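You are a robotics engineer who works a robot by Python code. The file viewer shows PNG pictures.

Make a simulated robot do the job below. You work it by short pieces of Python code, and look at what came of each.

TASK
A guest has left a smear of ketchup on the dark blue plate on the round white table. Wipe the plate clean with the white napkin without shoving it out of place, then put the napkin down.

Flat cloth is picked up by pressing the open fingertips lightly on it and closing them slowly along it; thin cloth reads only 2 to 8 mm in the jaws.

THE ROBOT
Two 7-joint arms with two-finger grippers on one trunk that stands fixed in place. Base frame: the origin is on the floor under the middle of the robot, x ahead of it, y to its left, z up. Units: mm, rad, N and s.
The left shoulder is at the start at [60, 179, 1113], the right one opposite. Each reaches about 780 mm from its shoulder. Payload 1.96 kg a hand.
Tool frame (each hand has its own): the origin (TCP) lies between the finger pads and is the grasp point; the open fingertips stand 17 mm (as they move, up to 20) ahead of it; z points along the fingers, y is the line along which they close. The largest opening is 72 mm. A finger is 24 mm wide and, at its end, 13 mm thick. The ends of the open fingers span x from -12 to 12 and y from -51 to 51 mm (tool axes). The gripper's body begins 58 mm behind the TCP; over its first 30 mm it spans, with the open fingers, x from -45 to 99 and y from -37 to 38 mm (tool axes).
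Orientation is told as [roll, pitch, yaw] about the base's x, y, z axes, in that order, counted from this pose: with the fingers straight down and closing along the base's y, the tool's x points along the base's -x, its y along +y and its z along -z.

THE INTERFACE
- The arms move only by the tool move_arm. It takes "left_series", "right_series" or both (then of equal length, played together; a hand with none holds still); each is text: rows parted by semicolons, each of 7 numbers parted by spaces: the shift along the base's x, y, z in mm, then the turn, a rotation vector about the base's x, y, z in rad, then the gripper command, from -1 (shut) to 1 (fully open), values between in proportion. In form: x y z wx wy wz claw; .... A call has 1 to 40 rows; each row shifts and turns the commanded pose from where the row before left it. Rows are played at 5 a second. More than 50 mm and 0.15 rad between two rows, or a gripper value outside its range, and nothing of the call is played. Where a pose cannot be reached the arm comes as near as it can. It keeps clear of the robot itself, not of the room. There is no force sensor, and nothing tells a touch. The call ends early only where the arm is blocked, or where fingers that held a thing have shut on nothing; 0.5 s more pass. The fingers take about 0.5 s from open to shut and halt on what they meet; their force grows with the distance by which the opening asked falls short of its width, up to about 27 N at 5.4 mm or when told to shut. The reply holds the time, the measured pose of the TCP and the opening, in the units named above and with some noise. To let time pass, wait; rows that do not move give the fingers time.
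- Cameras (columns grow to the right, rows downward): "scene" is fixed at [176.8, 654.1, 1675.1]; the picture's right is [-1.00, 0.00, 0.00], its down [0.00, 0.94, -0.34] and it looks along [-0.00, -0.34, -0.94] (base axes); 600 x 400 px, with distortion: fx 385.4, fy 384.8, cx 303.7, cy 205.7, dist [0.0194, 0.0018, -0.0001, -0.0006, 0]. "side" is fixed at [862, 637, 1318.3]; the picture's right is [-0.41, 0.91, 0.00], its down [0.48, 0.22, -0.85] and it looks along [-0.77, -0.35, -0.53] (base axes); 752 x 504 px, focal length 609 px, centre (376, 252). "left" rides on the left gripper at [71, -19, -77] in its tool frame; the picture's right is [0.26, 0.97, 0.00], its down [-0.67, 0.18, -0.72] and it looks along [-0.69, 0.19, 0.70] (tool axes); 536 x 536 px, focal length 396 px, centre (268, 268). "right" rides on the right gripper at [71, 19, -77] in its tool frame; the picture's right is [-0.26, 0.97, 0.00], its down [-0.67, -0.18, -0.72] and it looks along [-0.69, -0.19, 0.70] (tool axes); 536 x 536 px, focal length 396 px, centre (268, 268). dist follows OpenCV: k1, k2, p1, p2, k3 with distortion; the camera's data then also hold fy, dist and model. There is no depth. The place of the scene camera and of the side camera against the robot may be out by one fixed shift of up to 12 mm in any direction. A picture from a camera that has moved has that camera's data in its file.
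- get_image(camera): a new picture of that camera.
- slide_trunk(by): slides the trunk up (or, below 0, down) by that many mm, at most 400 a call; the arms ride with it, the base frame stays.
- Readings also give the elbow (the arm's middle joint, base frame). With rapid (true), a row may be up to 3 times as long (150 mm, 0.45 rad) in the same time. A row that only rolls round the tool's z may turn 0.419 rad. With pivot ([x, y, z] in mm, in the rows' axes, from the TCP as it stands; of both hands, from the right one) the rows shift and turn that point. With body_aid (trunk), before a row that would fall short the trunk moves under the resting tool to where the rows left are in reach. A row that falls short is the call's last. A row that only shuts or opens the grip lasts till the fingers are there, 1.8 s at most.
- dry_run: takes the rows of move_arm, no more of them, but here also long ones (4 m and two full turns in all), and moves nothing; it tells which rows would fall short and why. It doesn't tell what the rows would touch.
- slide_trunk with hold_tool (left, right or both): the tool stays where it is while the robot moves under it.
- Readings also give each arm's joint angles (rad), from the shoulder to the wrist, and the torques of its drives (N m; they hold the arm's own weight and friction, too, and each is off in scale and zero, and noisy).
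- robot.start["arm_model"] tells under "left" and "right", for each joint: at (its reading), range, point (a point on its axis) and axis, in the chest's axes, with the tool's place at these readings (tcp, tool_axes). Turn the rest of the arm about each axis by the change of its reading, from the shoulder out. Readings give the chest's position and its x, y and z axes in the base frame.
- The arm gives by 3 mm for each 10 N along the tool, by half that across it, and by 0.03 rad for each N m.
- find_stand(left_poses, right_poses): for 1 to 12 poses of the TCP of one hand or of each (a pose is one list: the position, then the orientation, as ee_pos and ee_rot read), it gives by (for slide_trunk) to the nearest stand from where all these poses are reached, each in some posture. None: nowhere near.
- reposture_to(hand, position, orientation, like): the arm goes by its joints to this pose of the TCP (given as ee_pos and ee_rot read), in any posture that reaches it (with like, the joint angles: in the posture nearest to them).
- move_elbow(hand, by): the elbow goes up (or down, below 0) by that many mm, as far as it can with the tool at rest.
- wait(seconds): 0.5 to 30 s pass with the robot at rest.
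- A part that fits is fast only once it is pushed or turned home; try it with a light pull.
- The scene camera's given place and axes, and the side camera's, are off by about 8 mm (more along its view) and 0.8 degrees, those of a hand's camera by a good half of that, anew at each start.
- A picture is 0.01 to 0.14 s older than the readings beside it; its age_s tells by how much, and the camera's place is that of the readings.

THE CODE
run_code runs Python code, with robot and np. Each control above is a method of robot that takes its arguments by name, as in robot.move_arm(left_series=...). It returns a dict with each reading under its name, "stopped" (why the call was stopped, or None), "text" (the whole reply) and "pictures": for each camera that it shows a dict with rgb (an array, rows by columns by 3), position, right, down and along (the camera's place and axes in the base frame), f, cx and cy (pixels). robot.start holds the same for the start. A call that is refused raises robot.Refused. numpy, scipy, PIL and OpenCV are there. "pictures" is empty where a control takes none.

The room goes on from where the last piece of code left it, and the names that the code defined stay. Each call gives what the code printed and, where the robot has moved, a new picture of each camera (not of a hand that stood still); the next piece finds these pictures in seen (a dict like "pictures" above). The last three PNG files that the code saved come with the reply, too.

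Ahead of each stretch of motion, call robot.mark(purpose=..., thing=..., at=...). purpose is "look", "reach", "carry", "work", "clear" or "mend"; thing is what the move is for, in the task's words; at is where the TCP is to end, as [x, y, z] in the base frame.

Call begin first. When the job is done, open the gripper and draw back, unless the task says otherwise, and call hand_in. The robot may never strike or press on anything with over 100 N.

Request:
begin()

```text
The code runs in /workdir/runs/start0.
time: 0.0
left_ee_pos: [363.5, 414.4, 1016.3]
left_ee_rot: [-0.002, 0.003, -0.001]
left_gripper_width: 72.0
left_joint angles: [0.637, 0.284, -0.024, 1.918, 0.009, 0.937, -0.667]
left_joint torques: [0.39, -11.95, 0.69, -6.0, 0.19, 0.04, 0.34]
left_elbow: [148.4, 245.2, 1362.3]
right_ee_pos: [403.5, 12.0, 974.4]
right_ee_rot: [-0.003, 0.0, 0.0]
right_gripper_width: 72.0
right_joint angles: [-0.454, 0.394, 0.063, 1.916, -0.035, 0.831, 0.534]
right_joint torques: [0.32, -11.68, -0.01, -4.8, 0.06, -0.05, 0.0]
right_elbow: [182.0, -118.6, 1346.7]
trunk travel left (down, up): [-658.0, 332.0]
chest position: [0.6, 1.2, 1113.2]
chest axes: [[1.0, -0.0002, -0.0014], [0.0002, 1.0, -0.0011], [0.0014, 0.0011, 1.0]]
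at 0 s; pictures: scene, right, left, side
```

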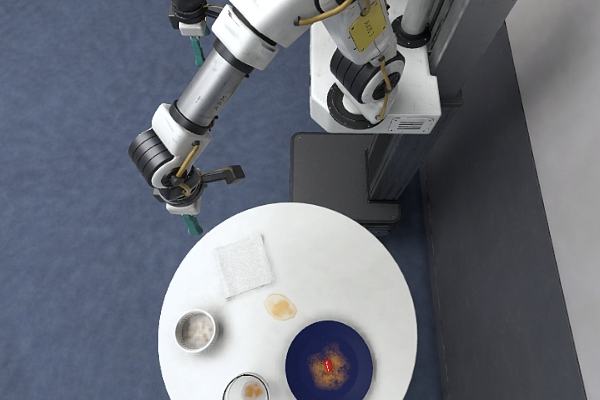

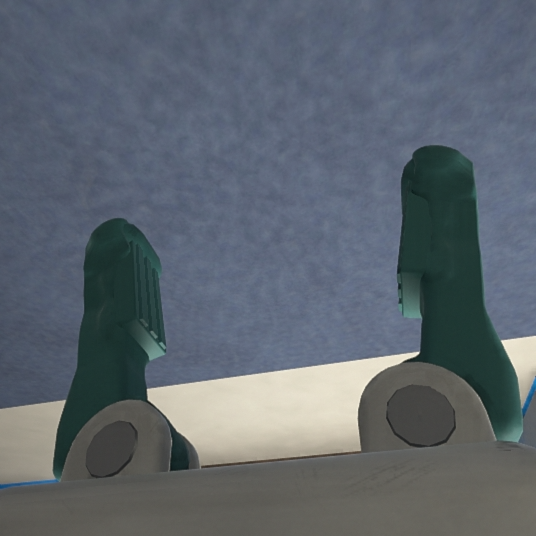

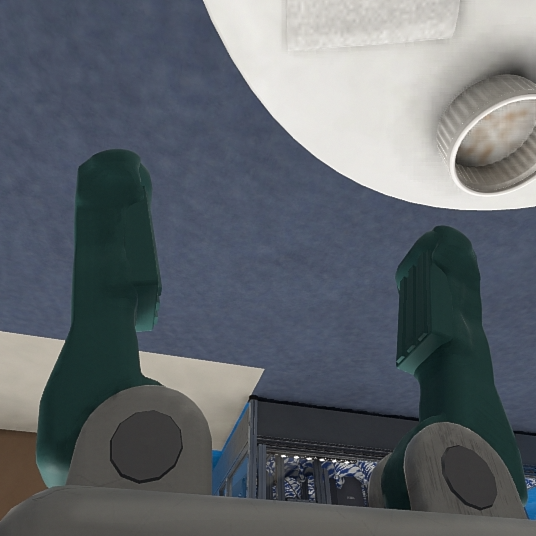

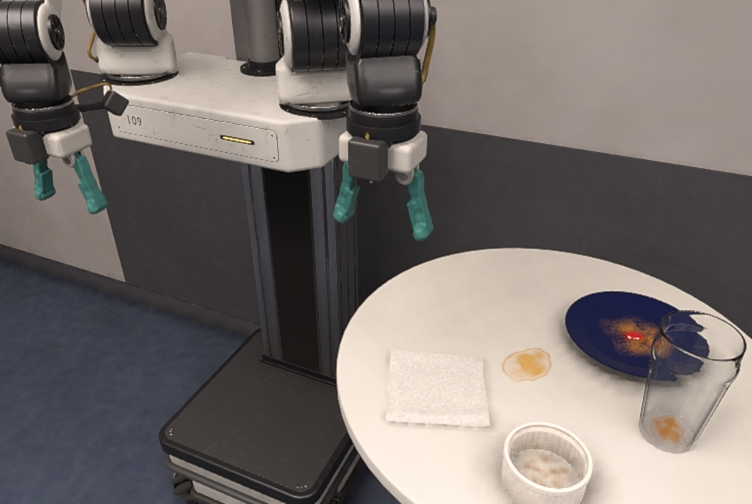

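```python
import cv2, json
from PIL import Image
S=robot.start
print([k for k in S.keys()])
for k,v in S['pictures'].items():
    print(k,{a:(b if a!='rgb' else b.shape) for a,b in v.items()})
print(S['arm_model'])
def crop(pic,x0,y0,x1,y1,s,name):
    im=Image.fromarray(np.asarray(pic['rgb']).astype(np.uint8)).crop((x0,y0,x1,y1))
    im=im.resize((int((x1-x0)*s),int((y1-y0)*s)),Image.BICUBIC); im.save(name)
crop(S['pictures']['scene'],140,180,440,400,4,'a.png')
crop(S['pictures']['side'],320,230,752,504,3,'b.png')
```

```text
['stopped', 'text', 'time', 'left_ee_pos', 'left_ee_rot', 'left_gripper_width', 'left_joint angles', 'left_joint torques', 'left_elbow', 'right_ee_pos', 'right_ee_rot', 'right_gripper_width', 'right_joint angles', 'right_joint torques', 'right_elbow', 'trunk travel left (down, up)', 'chest position', 'chest axes', 'pictures', 'arm_model']
scene {'position': array([ 176.8,  654.1, 1675.1]), 'right': array([-1.e+00,  6.e-04,  0.e+00]), 'down': array([ 6.000e-04,  9.408e-01, -3.390e-01]), 'along': array([-2.000e-04, -3.390e-01, -9.408e-01]), 'f': 385.4, 'cx': 303.7, 'cy': 205.7, 'fy': 384.8, 'dist': array([ 0.0194,  0.0018, -0.0001, -0.0006,  0.    ]), 'model': 'radial', 'age_s': 0.041, 'rgb': (400, 600, 3)}
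right {'position': array([ 330.6,   30.7, 1052.4]), 'right': array([ 0.2629,  0.9648, -0.0025]), 'down': array([ 0.6735, -0.1817,  0.7166]), 'along': array([ 0.6909, -0.19  , -0.6975]), 'f': 395.8, 'cx': 268.0, 'cy': 268.0, 'age_s': 0.035, 'rgb': (536, 536, 3)}
left {'position': array([ 291.3,  393.3, 1091.9]), 'right': array([-2.613e-01,  9.653e-01, -1.000e-04]), 'down': array([0.676 , 0.183 , 0.7139]), 'along': array([ 0.6891,  0.1865, -0.7003]), 'f': 395.8, 'cx': 268.0, 'cy': 268.0, 'age_s': 0.037, 'rgb': (536, 536, 3)}
side {'position': array([ 862. ,  637. , 1318.3]), 'right': array([-0.4087,  0.9127,  0.    ]), 'down': array([ 0.485 ,  0.2172, -0.8471]), 'along': array([-0.7732, -0.3462, -0.5314]), 'f': 609.4, 'cx': 376.0, 'cy': 252.0, 'age_s': 0.066, 'rgb': (504, 752, 3)}
{'left': {'at': [0.63739, 0.28466, -0.02531, 1.91864, 0.0089, 0.93794, -0.66706], 'range': [[-2.25147, 2.25147], [-0.31416, 2.70526], [-2.56563, 2.56563], [0.03491, 2.56563], [-2.86234, 2.86234], [-2.00713, 0.95993], [-3.00197, 3.00197]], 'point': [[58.5, 177.4, -99.3], [58.4, 177.3, 0.7], [76.6, 190.7, 78.4], [145.1, 242.5, 250.3], [224.9, 304.9, 219.1], [360.0, 411.3, 93.6], [360.1, 411.4, 23.6]], 'axis': [[-0.0014, -0.0011, 1.0], [-0.5951, 0.8037, 0.0001], [-0.2243, -0.166, -0.9603], [-0.6144, 0.789, 0.0071], [-0.6347, -0.4996, 0.5895], [-0.6186, 0.7857, -0.0001], [-0.0019, -0.0014, 1.0]], 'slides': [False, False, False, False, False, False, False], 'tcp': [360.3, 411.6, -94.4], 'tool_axes': [[-1.0, 0.0002, -0.0019], [0.0002, 1.0, 0.0014], [0.0019, 0.0014, -1.0]]}, 'right': {'at': [-0.45291, 0.3941, 0.06318, 1.91707, -0.03526, 0.83008, 0.53494], 'range': [[-2.25147, 2.25147], [-0.31416, 2.70526], [-2.56563, 2.56563], [0.03491, 2.56563], [-2.86234, 2.86234], [-2.00713, 0.95993], [-3.00197, 3.00197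]], 'point': [[58.5, -179.7, -99.7], [58.4, -179.8, 0.3], [86.2, -166.3, 75.1], [178.9, -118.8, 236.5], [263.4, -70.3, 194.7], [399.0, 9.8, 51.5], [399.3, 9.8, -18.5]], 'axis': [[0.0014, 0.0011, -1.0], [-0.4376, 0.8992, 0.0004], [0.3439, 0.167, 0.924], [-0.4891, 0.8719, 0.0245], [0.6372, 0.3764, -0.6725], [-0.5098, 0.8603, -0.0016], [0.0034, 0.0002, -1.0]], 'slides': [False, False, False, False, False, False, False], 'tcp': [399.7, 9.9, -136.5], 'tool_axes': [[-1.0, -0.0001, -0.0034], [-0.0001, 1.0, 0.0002], [0.0034, 0.0002, -1.0]]}}
at 0 s; pictures: a.png, b.png
```

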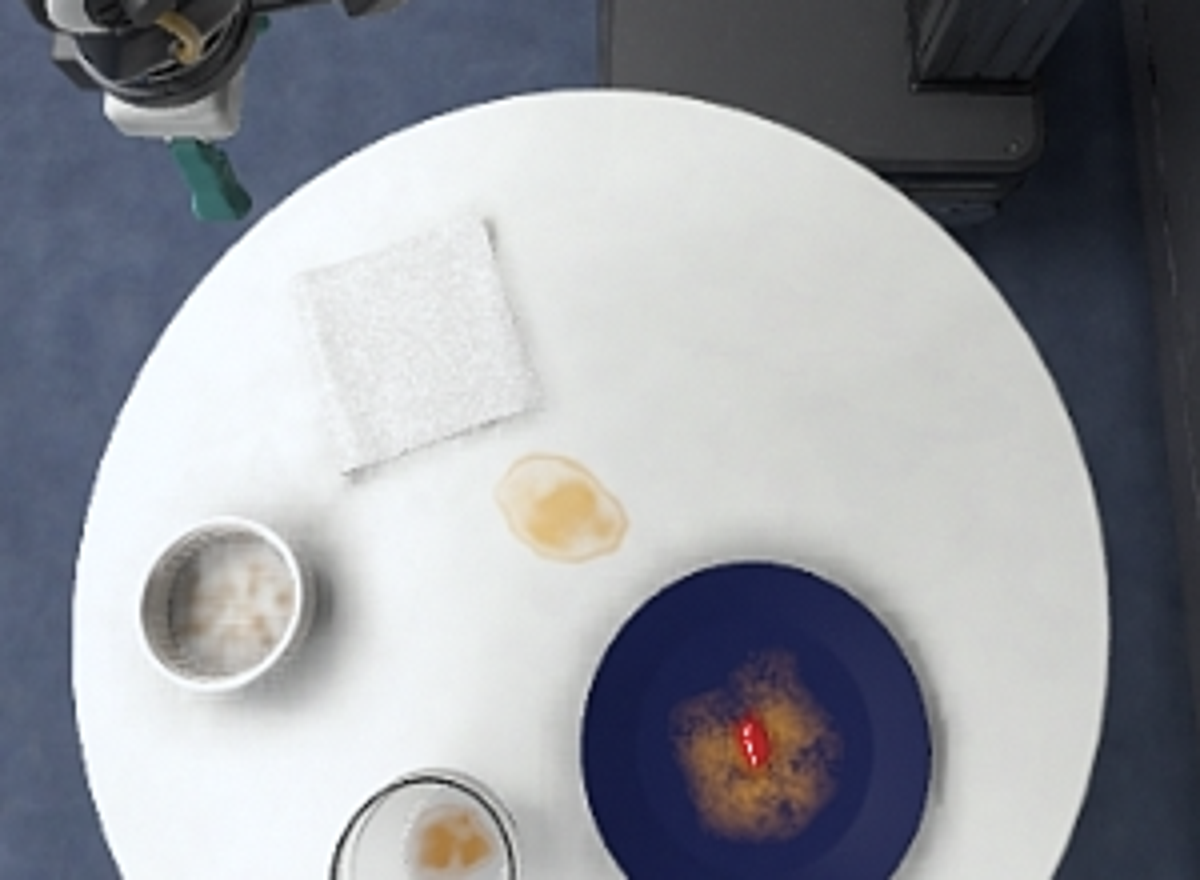

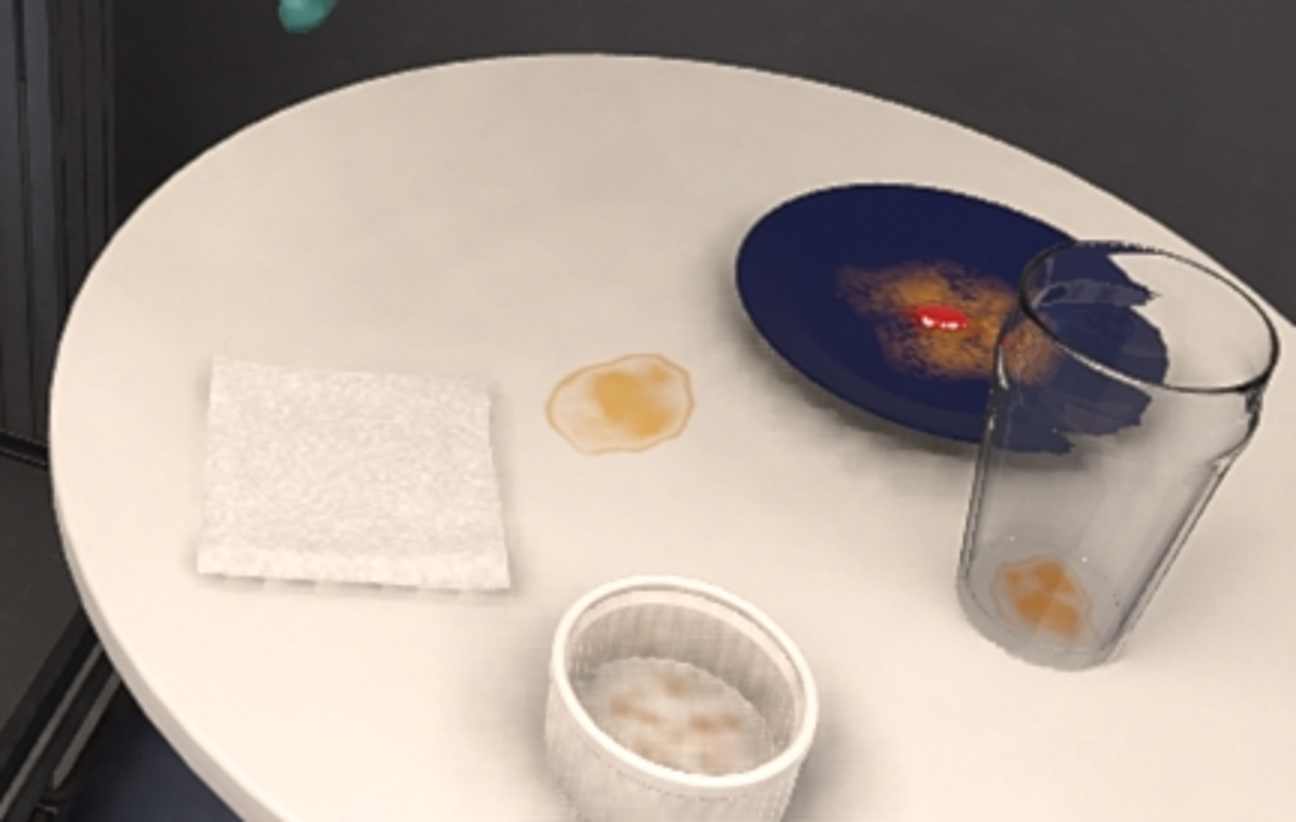

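```python
def ray(p,u,v):
    fx=p['f']; fy=p.get('fy',fx)
    x=(u-p['cx'])/fx; y=(v-p['cy'])/fy
    if 'dist' in p:
        K=np.array([[fx,0,p['cx']],[0,fy,p['cy']],[0,0,1]])
        x,y=cv2.undistortPoints(np.array([[[u,v]]],float),K,np.array(p['dist'],float))[0,0]
    d=p['right']*x+p['down']*y+p['along']
    return np.array(p['position'],float),d/np.linalg.norm(d)
def tri(*rs):
    A=np.zeros((3,3));b=np.zeros(3)
    for o,d in rs:
        M=np.eye(3)-np.outer(d,d);A+=M;b+=M@o
    X=np.linalg.solve(A,b)
    return X,[round(float(np.linalg.norm(np.cross(X-o,d))),1) for o,d in rs]
def onz(p,u,v,z):
    o,d=ray(p,u,v);return o+d*(z-o[2])/d[2]
def proj(p,X):
    X=np.asarray(X,float)-p['position']
    x=X@p['right']/(X@p['along']);y=X@p['down']/(X@p['along'])
    if 'dist' in p:
        k1,k2,p1,p2,k3=p['dist'];r=x*x+y*y;s=1+k1*r+k2*r*r
        x,y=x*s+2*p1*x*y+p2*(r+2*x*x),y*s+p1*(r+2*y*y)+2*p2*x*y
    return np.array([p['cx']+p['f']*x,p['cy']+p.get('fy',p['f'])*y])
np.set_printoptions(precision=2,suppress=True)
P=S['pictures'];sc,sd,lf=P['scene'],P['side'],P['left']
print('ketchup',tri(ray(sc,328.25,365.5),ray(sd,633.3,336.3)))
print('A',tri(ray(sc,213.75,248.75),ray(sd,386,421)),tri(ray(sc,213.75,248.75),ray(sd,386,421),ray(lf,287,51)))
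print('B',tri(ray(sc,261.75,233.75),ray(sd,391.7,349.3)))
print('C',tri(ray(sc,275,281.25),ray(sd,483.3,356.7)))
print('D',tri(ray(sc,226.75,298.25),ray(sd,489.7,426)),tri(ray(sc,226.75,298.25),ray(sd,489.7,426),ray(lf,456,38)))
print('stain',tri(ray(sc,140+562/4,180+508/4),ray(sd,320+621/3,230+403/3)))
print('glass bottom',tri(ray(sc,140+452/4,180+843/4),ray(sd,320+1043/3,230+597/3)))
print('ram top',tri(ray(sc,140+222/4,180+604/4),ray(sd,320+684/3,230+682/3)))
crop(lf,200,0,536,230,3.5,'a.png')
crop(sc,275,310,385,400,10,'b.png')
crop(sd,555,280,725,390,7,'c.png')
```

```text
ketchup (array([123.78, 695.67, 773.39]), [0.5, 0.5])
A (array([393.59, 438.1 , 762.43]), [2.2, 2.2]) (array([389.83, 435.77, 756.61]), [5.4, 2.8, 4.7])
B (array([278.93, 399.57, 767.89]), [0.3, 0.3])
C (array([243.58, 515.92, 768.88]), [0.8, 0.8])
D (array([353.89, 554.46, 765.76]), [1.1, 1.1]) (array([348.74, 553.82, 760.58]), [6.2, 1.0, 6.2])
stain (array([229.87, 572.8 , 764.67]), [0.2, 0.2])
glass bottom (array([283.54, 744.59, 775.13]), [0.2, 0.2])
ram top (array([407.82, 626.68, 806.73]), [0.7, 0.7])
at 0 s; pictures: a.png, b.png, c.png
```

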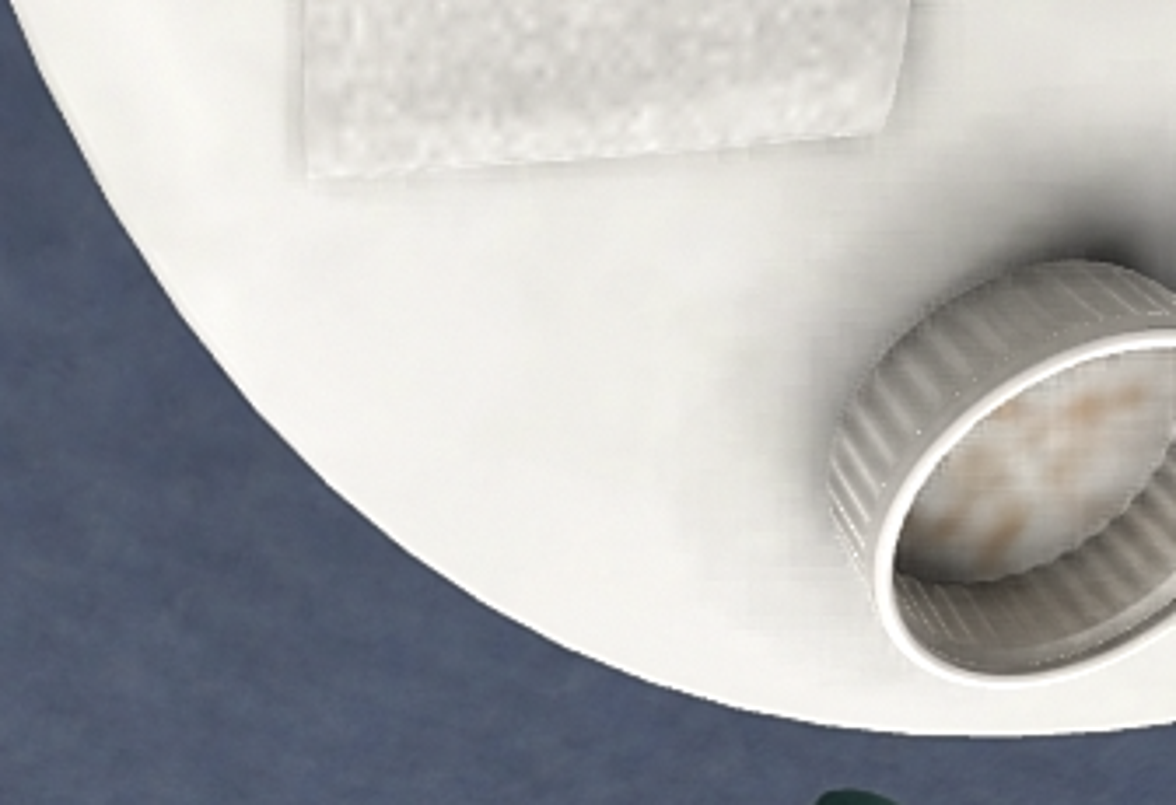

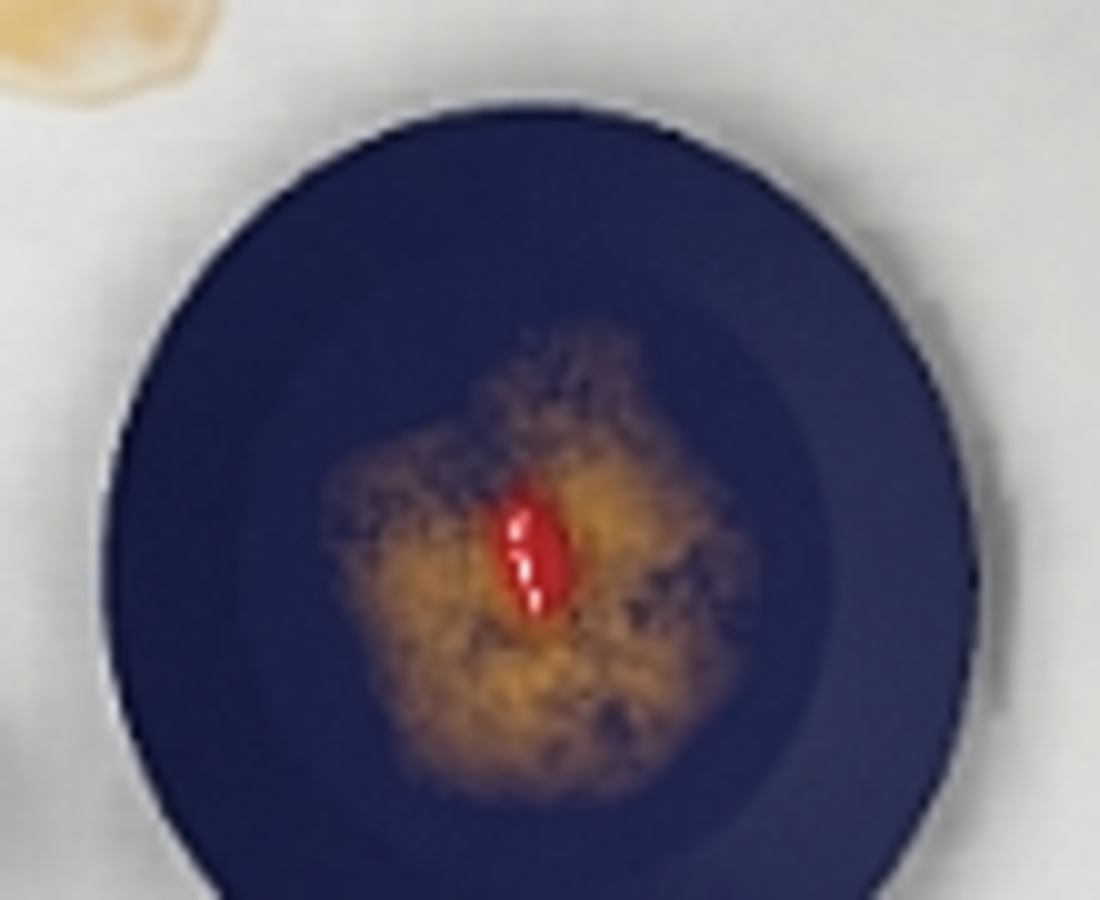

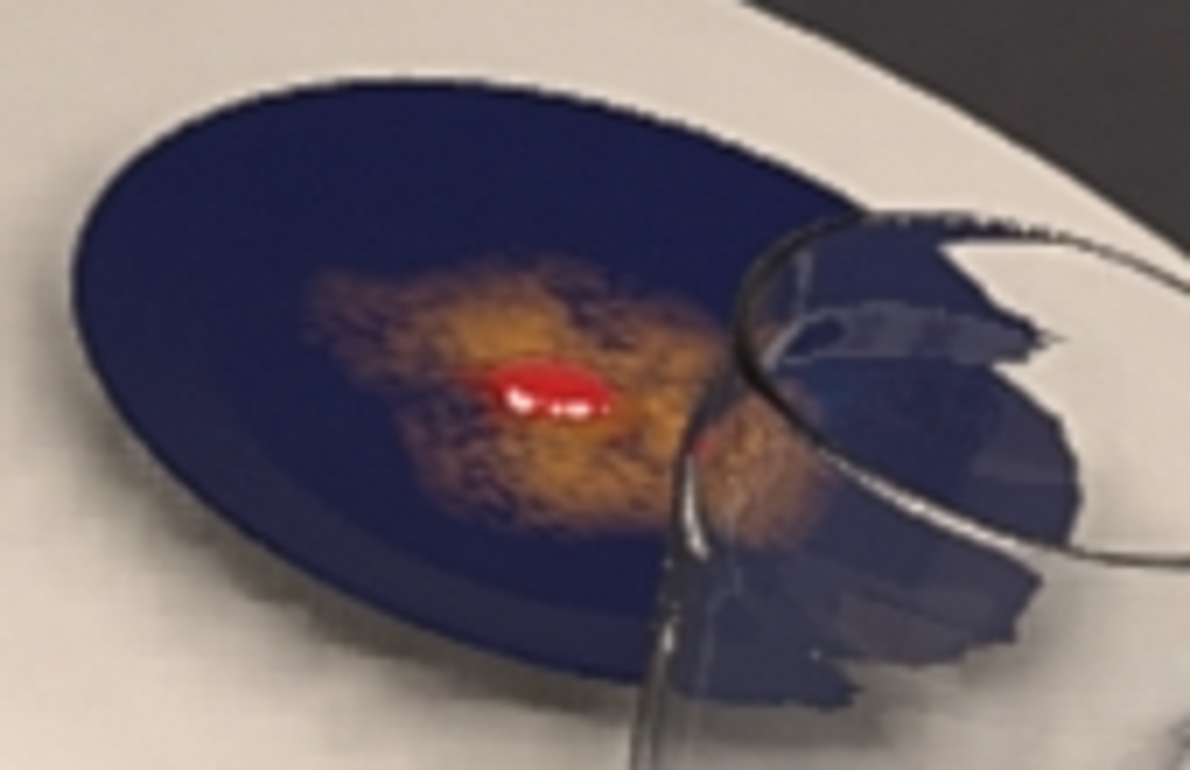

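```python
def avg(cam,n=6):
    ps=[robot.get_image(camera=cam)['pictures'][cam] for i in range(n)]
    p=dict(ps[-1]);p['rgb']=np.mean([q['rgb'].astype(float) for q in ps],0)
    for k in ['position','right','down','along']: p[k]=np.mean([q[k] for q in ps],0)
    return p
sc0=avg('scene');sd0=avg('side');lf0=avg('left')
def cropc(pic,x0,y0,x1,y1,s,name,lo=150,hi=250):
    a=np.clip((np.asarray(pic['rgb'],float)-lo)/(hi-lo)*255,0,255)
    crop({'rgb':a},x0,y0,x1,y1,s,name)
cropc(sc0,200,220,300,320,10,'a.png')
cropc(sd0,370,335,510,445,8,'b.png')
cropc(lf0,270,0,480,80,6,'c.png')
r=robot.get_image(camera='left');print(r['text'])
```

```text
taken
at 0 s; pictures: a.png, b.png, c.png
```

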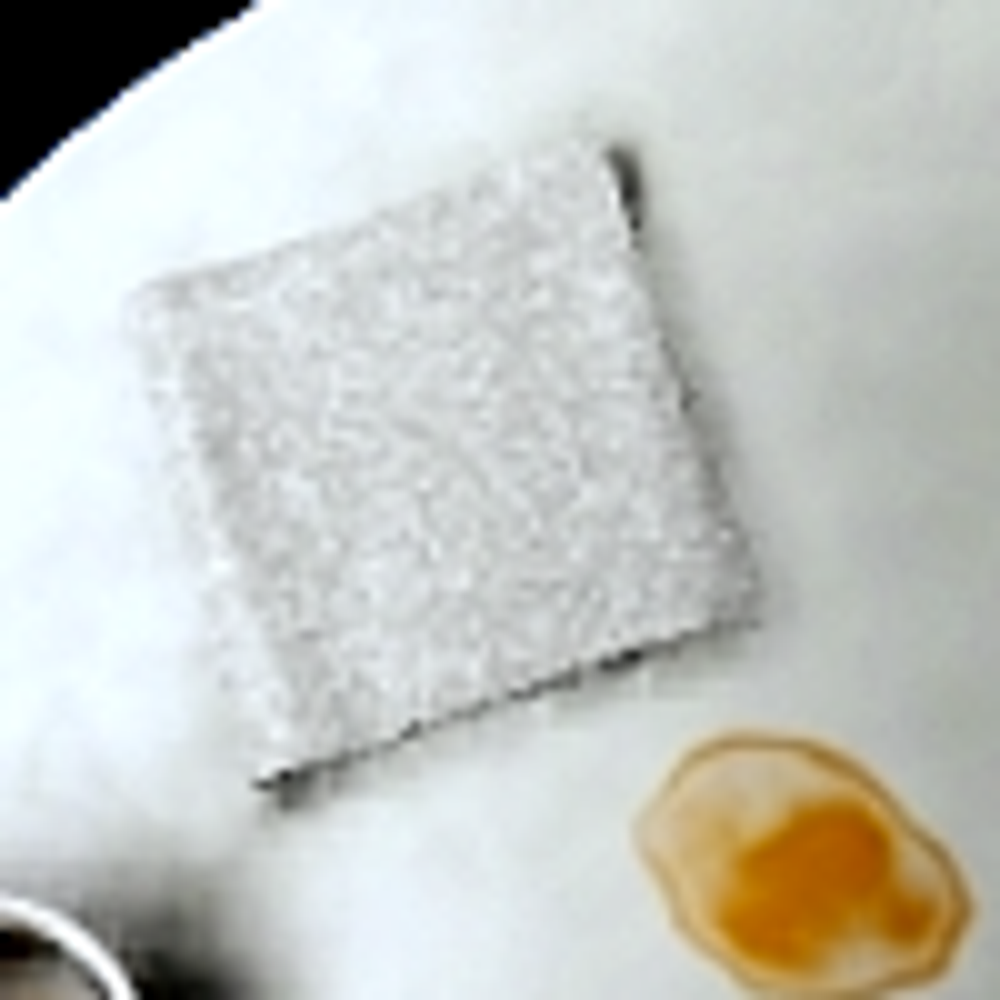

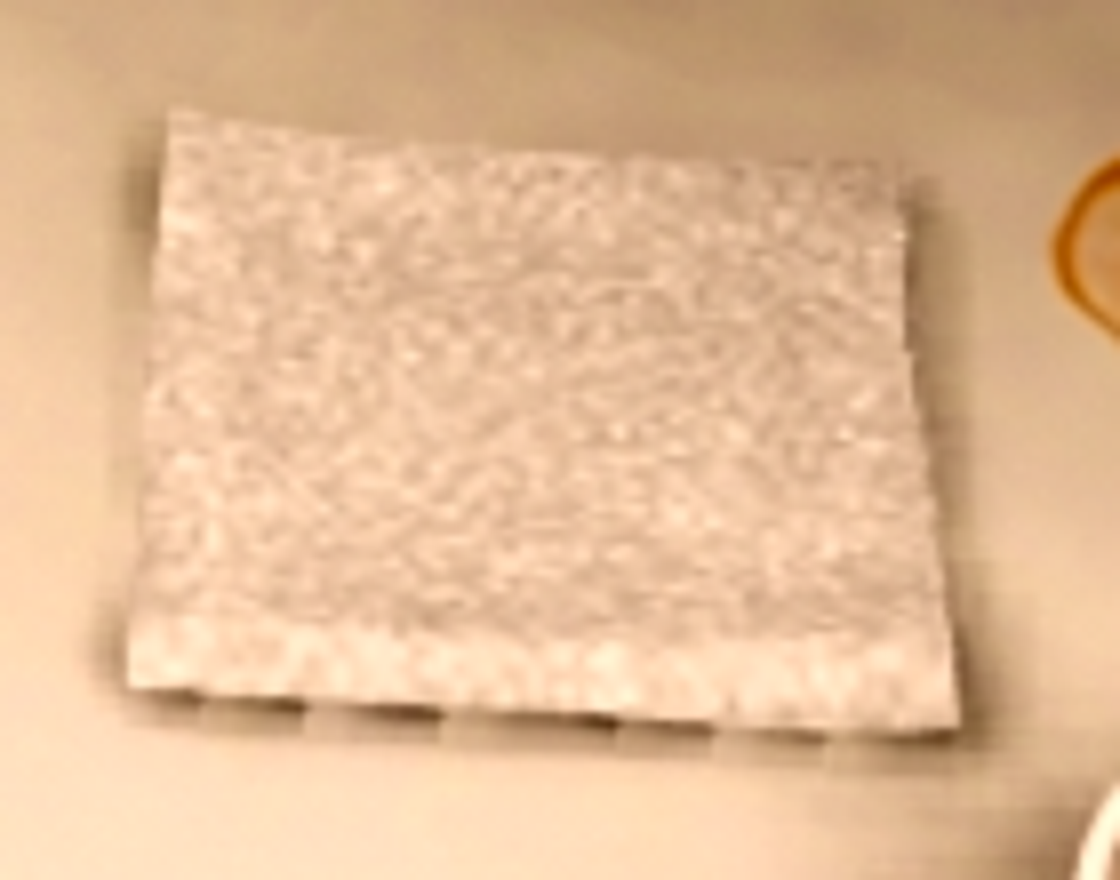

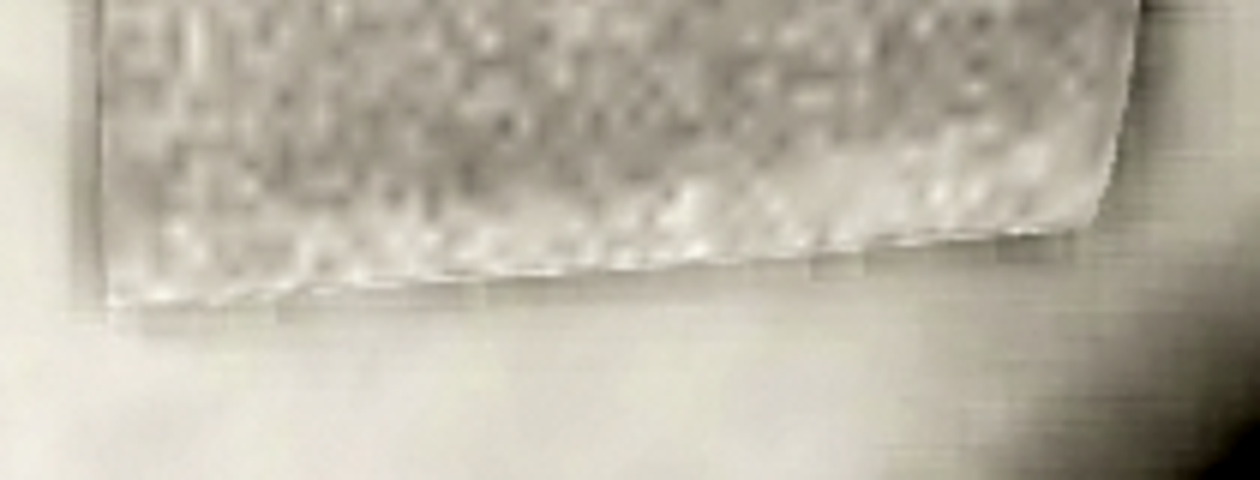

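```python
from scipy.optimize import least_squares
from scipy.ndimage import map_coordinates
from scipy.spatial.transform import Rotation as Rot
def edges(p,c,R,angs,w=6,fn=lambda a:a.mean(2),sign=1,minstep=30):
    g=fn(np.asarray(p['rgb'],float));H,W=g.shape;out=[]
    for a in angs:
        e=np.array([np.cos(a),np.sin(a),0])
        if (c+R*e-p['position'])@p['along']<10: continue
        u=proj(p,c+R*e);t=proj(p,c+R*np.array([np.cos(a+.01),np.sin(a+.01),0]))-u
        n=np.array([t[1],-t[0]]);n/=np.linalg.norm(n)
        if n@(proj(p,c+(R+1)*e)-u)<0:n=-n
        s=np.arange(-w,w+.01,.25);q=u+s[:,None]*n
        if q.min()<1 or q[:,0].max()>W-2 or q[:,1].max()>H-2: continue
        v=map_coordinates(g,[q[:,1]-.5,q[:,0]-.5],order=1)*sign
        d=np.convolve(np.gradient(v),np.ones(5),'same');i=d.argmax()
        if i<6 or i>len(s)-7 or v[i+6]-v[i-6]<minstep: continue
        ww=np.clip(np.gradient(v)[i-6:i+7],0,None)
        out.append((q[i-6:i+7]*ww[:,None]).sum(0)/ww.sum())
    return np.array(out)
def fitc(sets,x0):
    def res(x):
        r=[]
        for p,pts in sets:
            for u,v in pts:
                X=onz(p,u,v,x[2]);r.append(np.hypot(*(X[:2]-x[:2]))-x[3])
        return np.array(r)
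    s=least_squares(res,x0,loss='soft_l1',f_scale=1.0);return s.x,np.median(abs(s.fun))
A=np.arange(0,2*np.pi,.05)
x=np.array([120,697,785,95.])
for it in range(2):
    ep=[(sc0,edges(sc0,x[:3],x[3],A)),(sd0,edges(sd0,x[:3],x[3],A,w=10))]
    ep[1]=(sd0,ep[1][1][(ep[1][1][:,0]<640)|((ep[1][1][:,0]<672)&(ep[1][1][:,1]<320))])
    x,e=fitc(ep,x);print('plate',x,e,[len(q[1]) for q in ep])
plate0=x;plate_e=ep
x=np.array([215,635,764,305.])
for it in range(2):
    et=[(sc0,edges(sc0,x[:3],x[3],A,sign=-1,w=10,minstep=60)),(sd0,edges(sd0,x[:3],x[3],np.arange(2.3,4.5,.03),w=14,sign=-1,minstep=60))]
    x,e=fitc(et,x);print('table',x,e,[len(q[1]) for q in et])
table0=x
el=edges(lf0,x[:3],x[3],np.arange(0,6.28,.02),w=25,sign=-1,minstep=60)
for z in [750,755,760,765]:
    print(z,np.array([np.hypot(*(onz(lf0,u,v,z)[:2]-x[:2]))-x[3] for u,v in el[::6]]))
print('glass top',onz(sd0,320+1150/3,230+317/3,915),onz(sd0,320+1150/3,230+317/3,900))
print(robot.find_stand(left_poses=[[316,477,775,0,0,0.31],[316,477,900,0,0,0.31],[122,697,785,0,0,0.31],[122,697,900,0,0,0.31]])['text'])
print(robot.dry_run(left_series='-47 63 -130 0 0 0.31 1; 0 0 -110 0 0 0 1; 0 0 130 0 0 0 1; -194 220 0 0 0 0 1; 0 0 -120 0 0 0 1')['text'])
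```

```text
plate [122.65 696.82 781.69  93.55] 0.27892409050993194 [88, 71]
plate [122.64 696.89 781.59  93.61] 0.3310650682245466 [88, 73]
table [211.97 606.5  764.54 289.62] 0.32099407918144607 [68, 67]
table [212.07 606.66 764.47 289.83] 0.35261812709325113 [84, 74]
750 [-9.16 -9.38 -9.31 -8.78 -1.72 -3.56 -5.03 -6.19 -7.18 -8.   -8.77 -9.29]
755 [-12.12 -12.71 -13.03 -12.91  -2.74  -4.69  -6.31  -7.68  -8.92 -10.02
 -11.08 -11.94]
760 [-15.04 -16.   -16.71 -17.    -3.75  -5.81  -7.59  -9.16 -10.63 -12.
 -13.37 -14.55]
765 [-17.93 -19.26 -20.35 -21.04  -4.76  -6.92  -8.86 -10.62 -12.33 -13.97
 -15.63 -17.13]
glass top [285.33 745.26 915.  ] [263.88 749.29 900.  ]
by: -100.0
left hand would fall short: row 4 (row 4: joint 6 at its end (1 is at the shoulder); short by 9.0 mm and 0.0 rad; another posture of the arm reaches the last pose; with body_aid the robot looks for a place from which the rows are in reach)
at 0 s; pictures: scene, side
```

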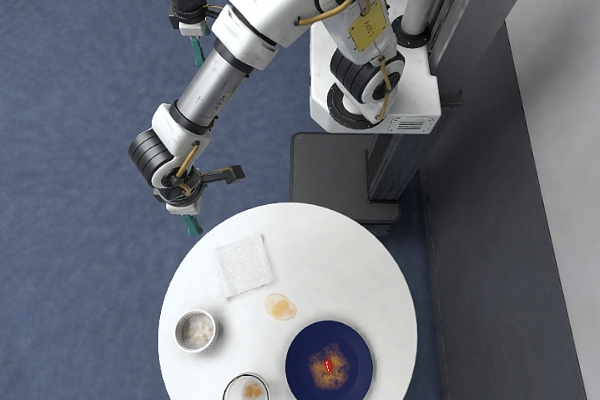

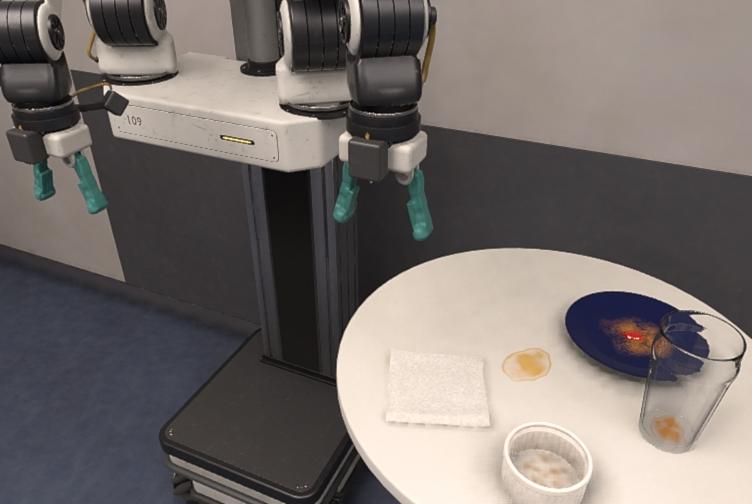

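```python
a_=onz(lf0,287.5,51,762);d_=onz(lf0,452,38,762);print(a_,d_,(a_+d_)/2-60*np.array([np.cos(.31),np.sin(.31),0]))
cmd={'p':np.array(S['left_ee_pos'],float),'R':Rot.from_euler('xyz',[0,0,0]),'g':1.0}
LOG=[]
def rows_from(poses):
    p,R=cmd['p'],cmd['R'];rows=[]
    for q,Q,g in poses:
        q=np.array(q,float);w=(Q*R.inv()).as_rotvec()
        rows.append(' '.join('%.3f'%v for v in q-p)+' '+' '.join('%.5f'%v for v in w)+' %.3f'%g);p,R=q,Q
    return '; '.join(rows)
def show(r):
    print('t',r['time'],'cmd',cmd['p'],'pos',np.array(r['left_ee_pos']),'rot',list(r['left_ee_rot']),'w',r['left_gripper_width'],'stop',r['stopped'])
    print('   q',list(r['left_joint angles']),'tau',list(r['left_joint torques']),'chest',r['chest position'][2])
def play(poses,quiet=False):
    r=robot.move_arm(left_series=rows_from(poses))
    cmd['p'],cmd['R'],cmd['g']=np.array(poses[-1][0],float),poses[-1][1],poses[-1][2]
    LOG.append((cmd['p'].copy(),r))
    if not quiet or r['stopped']: show(r)
    return r
def line(p,rpy=None,g=None,n=6,smooth=True):
    p=np.array(p,float);Q=cmd['R'] if rpy is None else Rot.from_euler('xyz',rpy);g=cmd['g'] if g is None else g
    w=(Q*cmd['R'].inv()).as_rotvec();out=[]
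    for i in range(1,n+1):
        s=i/n
        if smooth:s=s*s*(3-2*s)
        out.append((cmd['p']+(p-cmd['p'])*s,Rot.from_rotvec(w*s)*cmd['R'],cmd['g']+(g-cmd['g'])*i/n))
    return out
robot.mark(purpose='reach',thing='white napkin',at=[298,470,865])
r=play(line([298,470,865],[0,0,0.31],n=7))
print(r['text'])
lf1=avg('left',4);sc1=avg('scene',3);sd1=avg('side',3)
```

```text
[383.65 433.71 762.  ] [343.01 549.76 762.  ] [306.19 473.43 762.  ]
t 2.6 cmd [298. 470. 865.] pos [296.5 465.2 864.9] rot [-0.001, -0.003, 0.313] w 72.0 stop None
   q [0.796, 0.634, -0.094, 1.998, 0.113, 0.513, -0.658] tau [0.29, -13.85, 0.31, -4.05, 0.14, 0.11, 0.36] chest 1113.2
time: 2.6
left_ee_pos: [296.5, 465.2, 864.9]
left_ee_rot: [-0.001, -0.003, 0.313]
left_gripper_width: 72.0
left_joint angles: [0.796, 0.634, -0.094, 1.998, 0.113, 0.513, -0.658]
left_joint torques: [0.29, -13.85, 0.31, -4.05, 0.14, 0.11, 0.36]
left_elbow: [186.0, 316.4, 1311.7]
right_ee_pos: [403.5, 12.0, 974.6]
right_ee_rot: [-0.004, 0.0, 0.0]
right_gripper_width: 72.0
right_joint angles: [-0.452, 0.394, 0.063, 1.916, -0.035, 0.833, 0.534]
right_joint torques: [0.49, -11.74, -0.06, -4.98, 0.09, -0.06, -0.02]
right_elbow: [182.0, -118.6, 1346.7]
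left joints allow a turn about the tool's z of: [3.142, -4.363]
trunk travel left (down, up): [-658.0, 332.0]
chest position: [0.5, 1.4, 1113.2]
chest axes: [[1.0, 0.0, -0.0014], [0.0, 1.0, -0.0013], [0.0014, 0.0013, 1.0]]
at 3 s; pictures: scene, left, side
```

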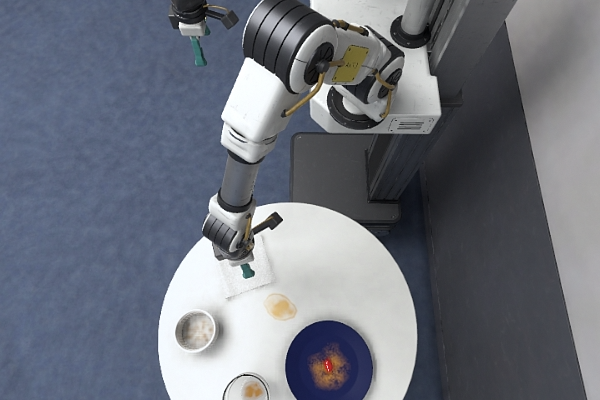

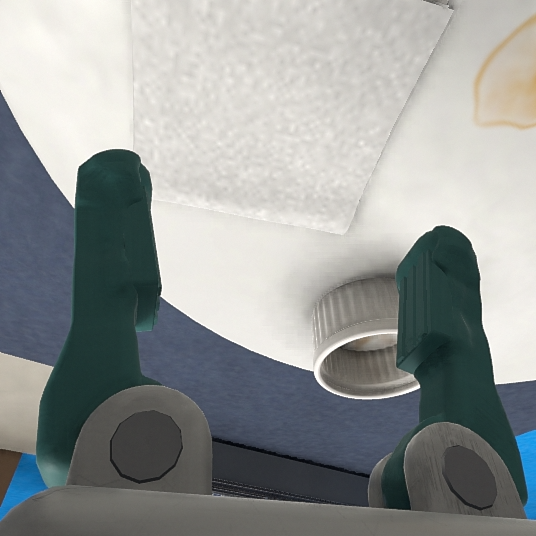

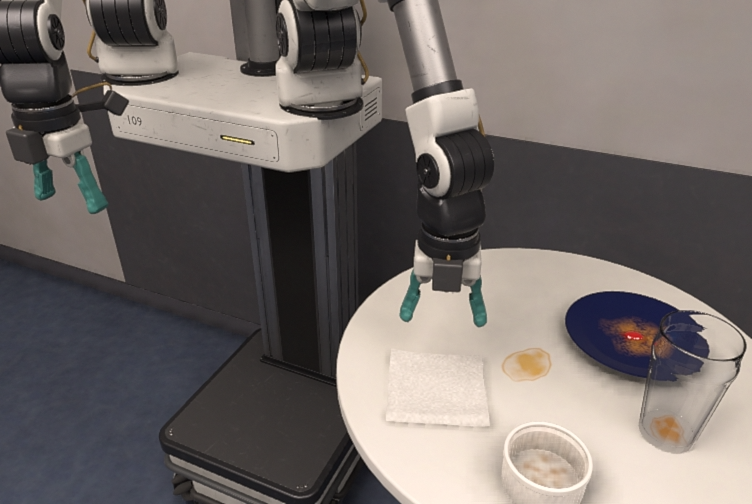

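```python
cropc(lf1,100,0,536,260,3,'a.png',130,250)
crop(sd1,385,255,505,340,9,'b.png')
crop(sd0,320,160,450,250,9,'c.png')
print(tri(ray(lf0,452,38),ray(lf1,344,234)))
print(lf1['position'],lf1['along'])
e0=edges(lf0,np.array([200,604,760.]),290,np.arange(-1.2,0.5,.02),w=25,sign=-1,minstep=60)
e1=edges(lf1,np.array([200,604,760.]),290,np.arange(-1.4,0.9,.02),w=25,sign=-1,minstep=60)
e1=e1[((e1[:,0]<70))|((e1[:,0]>168)&(e1[:,0]<305))|(e1[:,0]>502)]
print(len(e0),len(e1),fitc([(lf0,e0),(lf1,e1)],[200,604,760,290.]))
```

```text
(array([343.65, 552.27, 757.29]), [0.3, 0.3])
[235.7 425.7 942.5] [ 0.6   0.39 -0.7 ]
68 38 (array([196.38, 602.01, 756.23, 292.61]), np.float64(0.13066156598327439))
at 3 s; pictures: a.png, b.png, c.png
```

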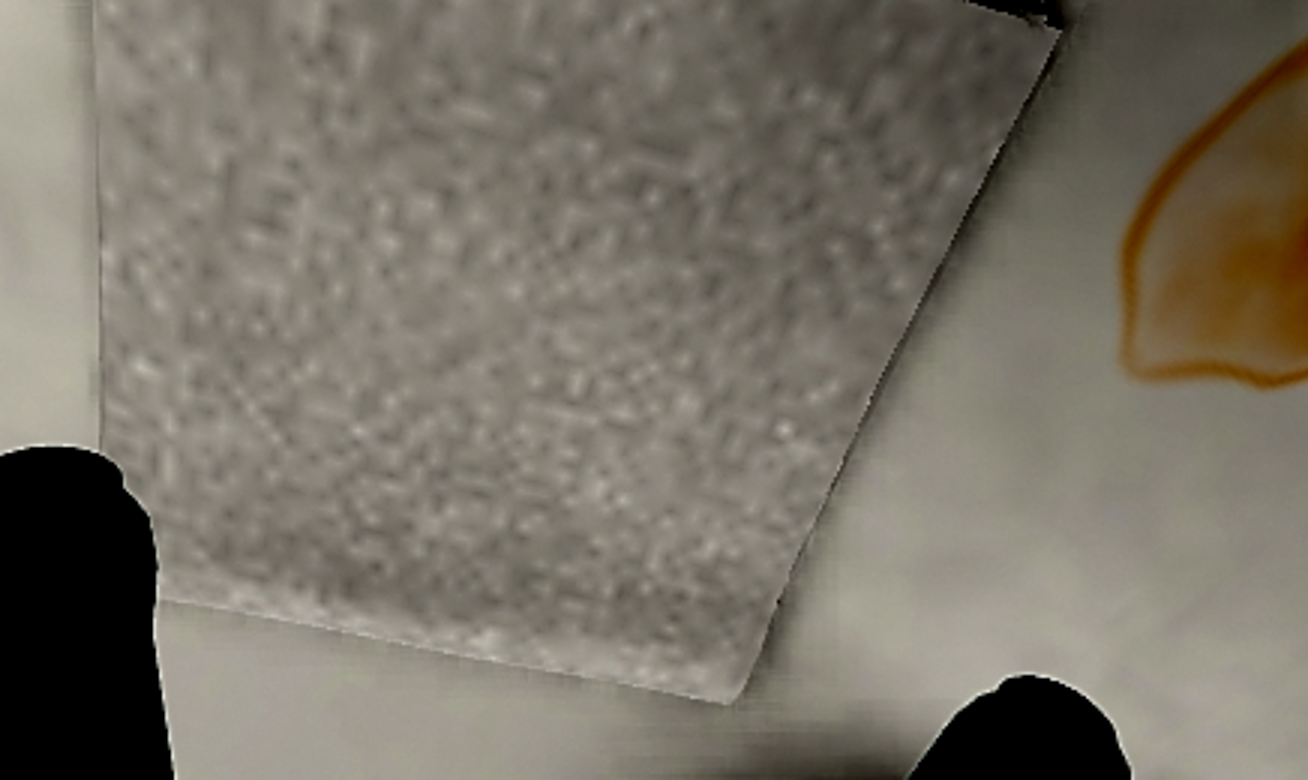

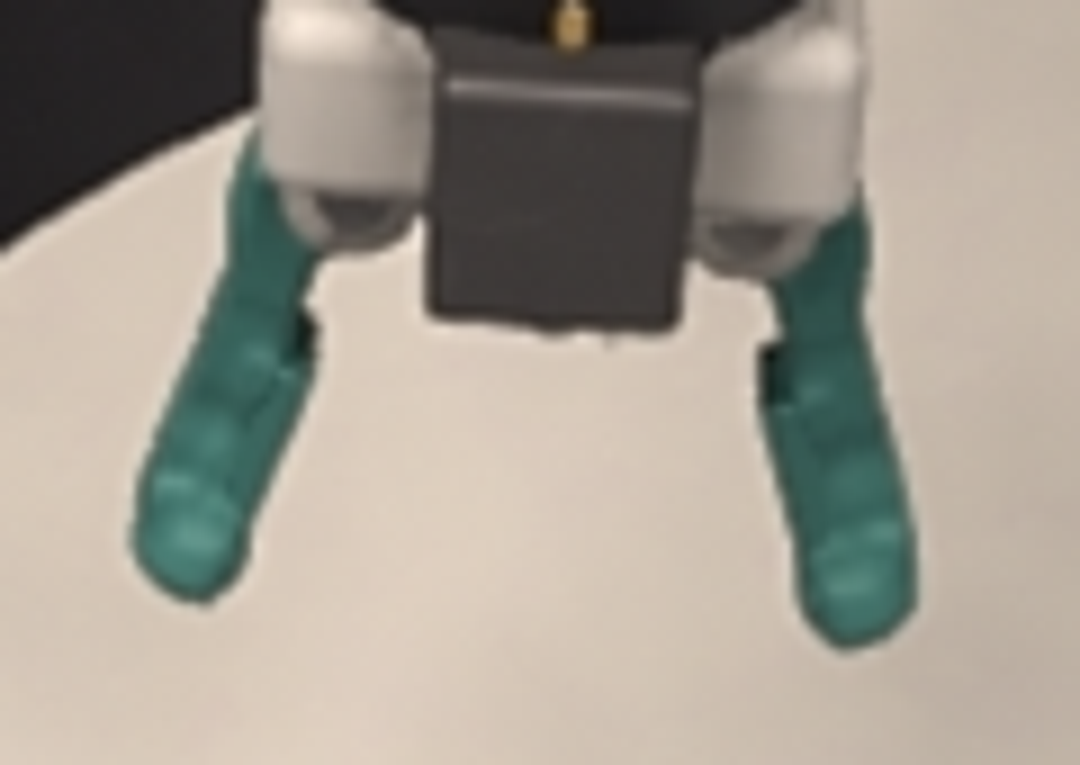

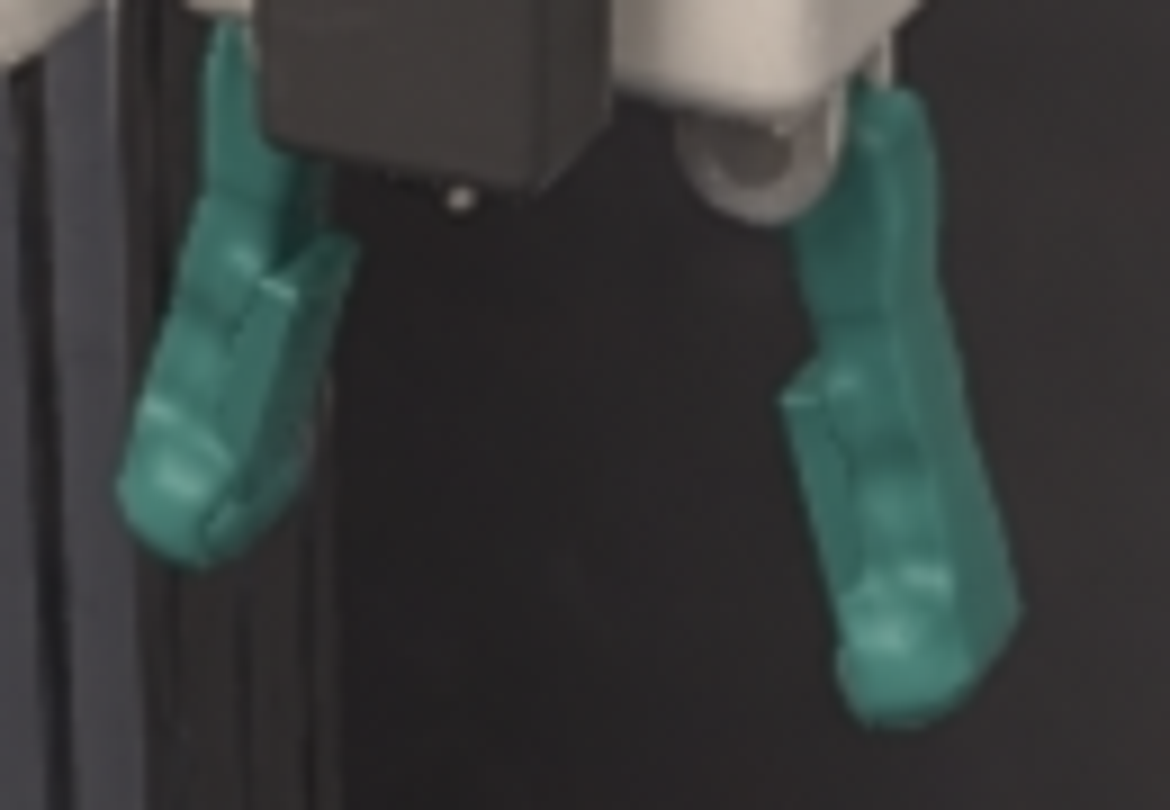

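```python
R0=np.diag([-1.,1,-1])
def tool(r,v): return np.array(r['left_ee_pos'])+Rot.from_euler('xyz',r['left_ee_rot']).as_matrix()@R0@np.array(v,float)
r1=LOG[-1][1]
for rr,a,b in [(S,(341.7,223.1),(420,240.9)),(r1,(406.7,322.1),(479.4,327.4))]:
    for y,uv in [(-43,a),(43,b)]:
        X=tool(rr,[-9,y,16]);print('side',X,proj(sd0,X),uv,np.array(uv)-proj(sd0,X))
    print('scene',proj(sc0,tool(rr,[0,50,12])))
crop(sc0,170,200,220,250,14,'a.png');crop(sc1,225,245,275,295,14,'b.png')
for z in (757,760,763):
    print(z,'C',onz(lf1,453.5,10,z),'D',onz(lf1,344,234,z),'A',onz(lf0,287.5,51,z),'AB',onz(lf1,131,0,z),onz(lf1,134,145,z))
```

```text
side [ 372.41  371.36 1000.36] [335.64 227.39] (341.7, 223.1) [ 6.06 -4.29]
side [ 372.49  457.36 1000.19] [412.08 245.05] (420, 240.9) [ 7.92 -4.15]
scene [199.96 232.89]
side [318.35 427.06 848.97] [401.1  324.48] (406.7, 322.1) [ 5.6  -2.38]
side [291.87 508.88 848.88] [472.29 329.4 ] (479.4, 327.4) [ 7.11 -2.  ]
scene [254.64 274.09]
757 C [229.34 511.02 757.  ] D [343.76 552.76 757.  ] A [385.05 434.32 757.  ] AB [297.12 401.3  757.  ] [356.89 423.83 757.  ]
760 C [229.44 509.64 760.  ] D [342.01 550.71 760.  ] A [384.21 433.96 760.  ] AB [296.12 401.7  760.  ] [354.93 423.86 760.  ]
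763 C [229.55 508.26 763.  ] D [340.26 548.65 763.  ] A [383.37 433.59 763.  ] AB [295.13 402.09 763.  ] [352.97 423.89 763.  ]
at 3 s; pictures: a.png, b.png
```

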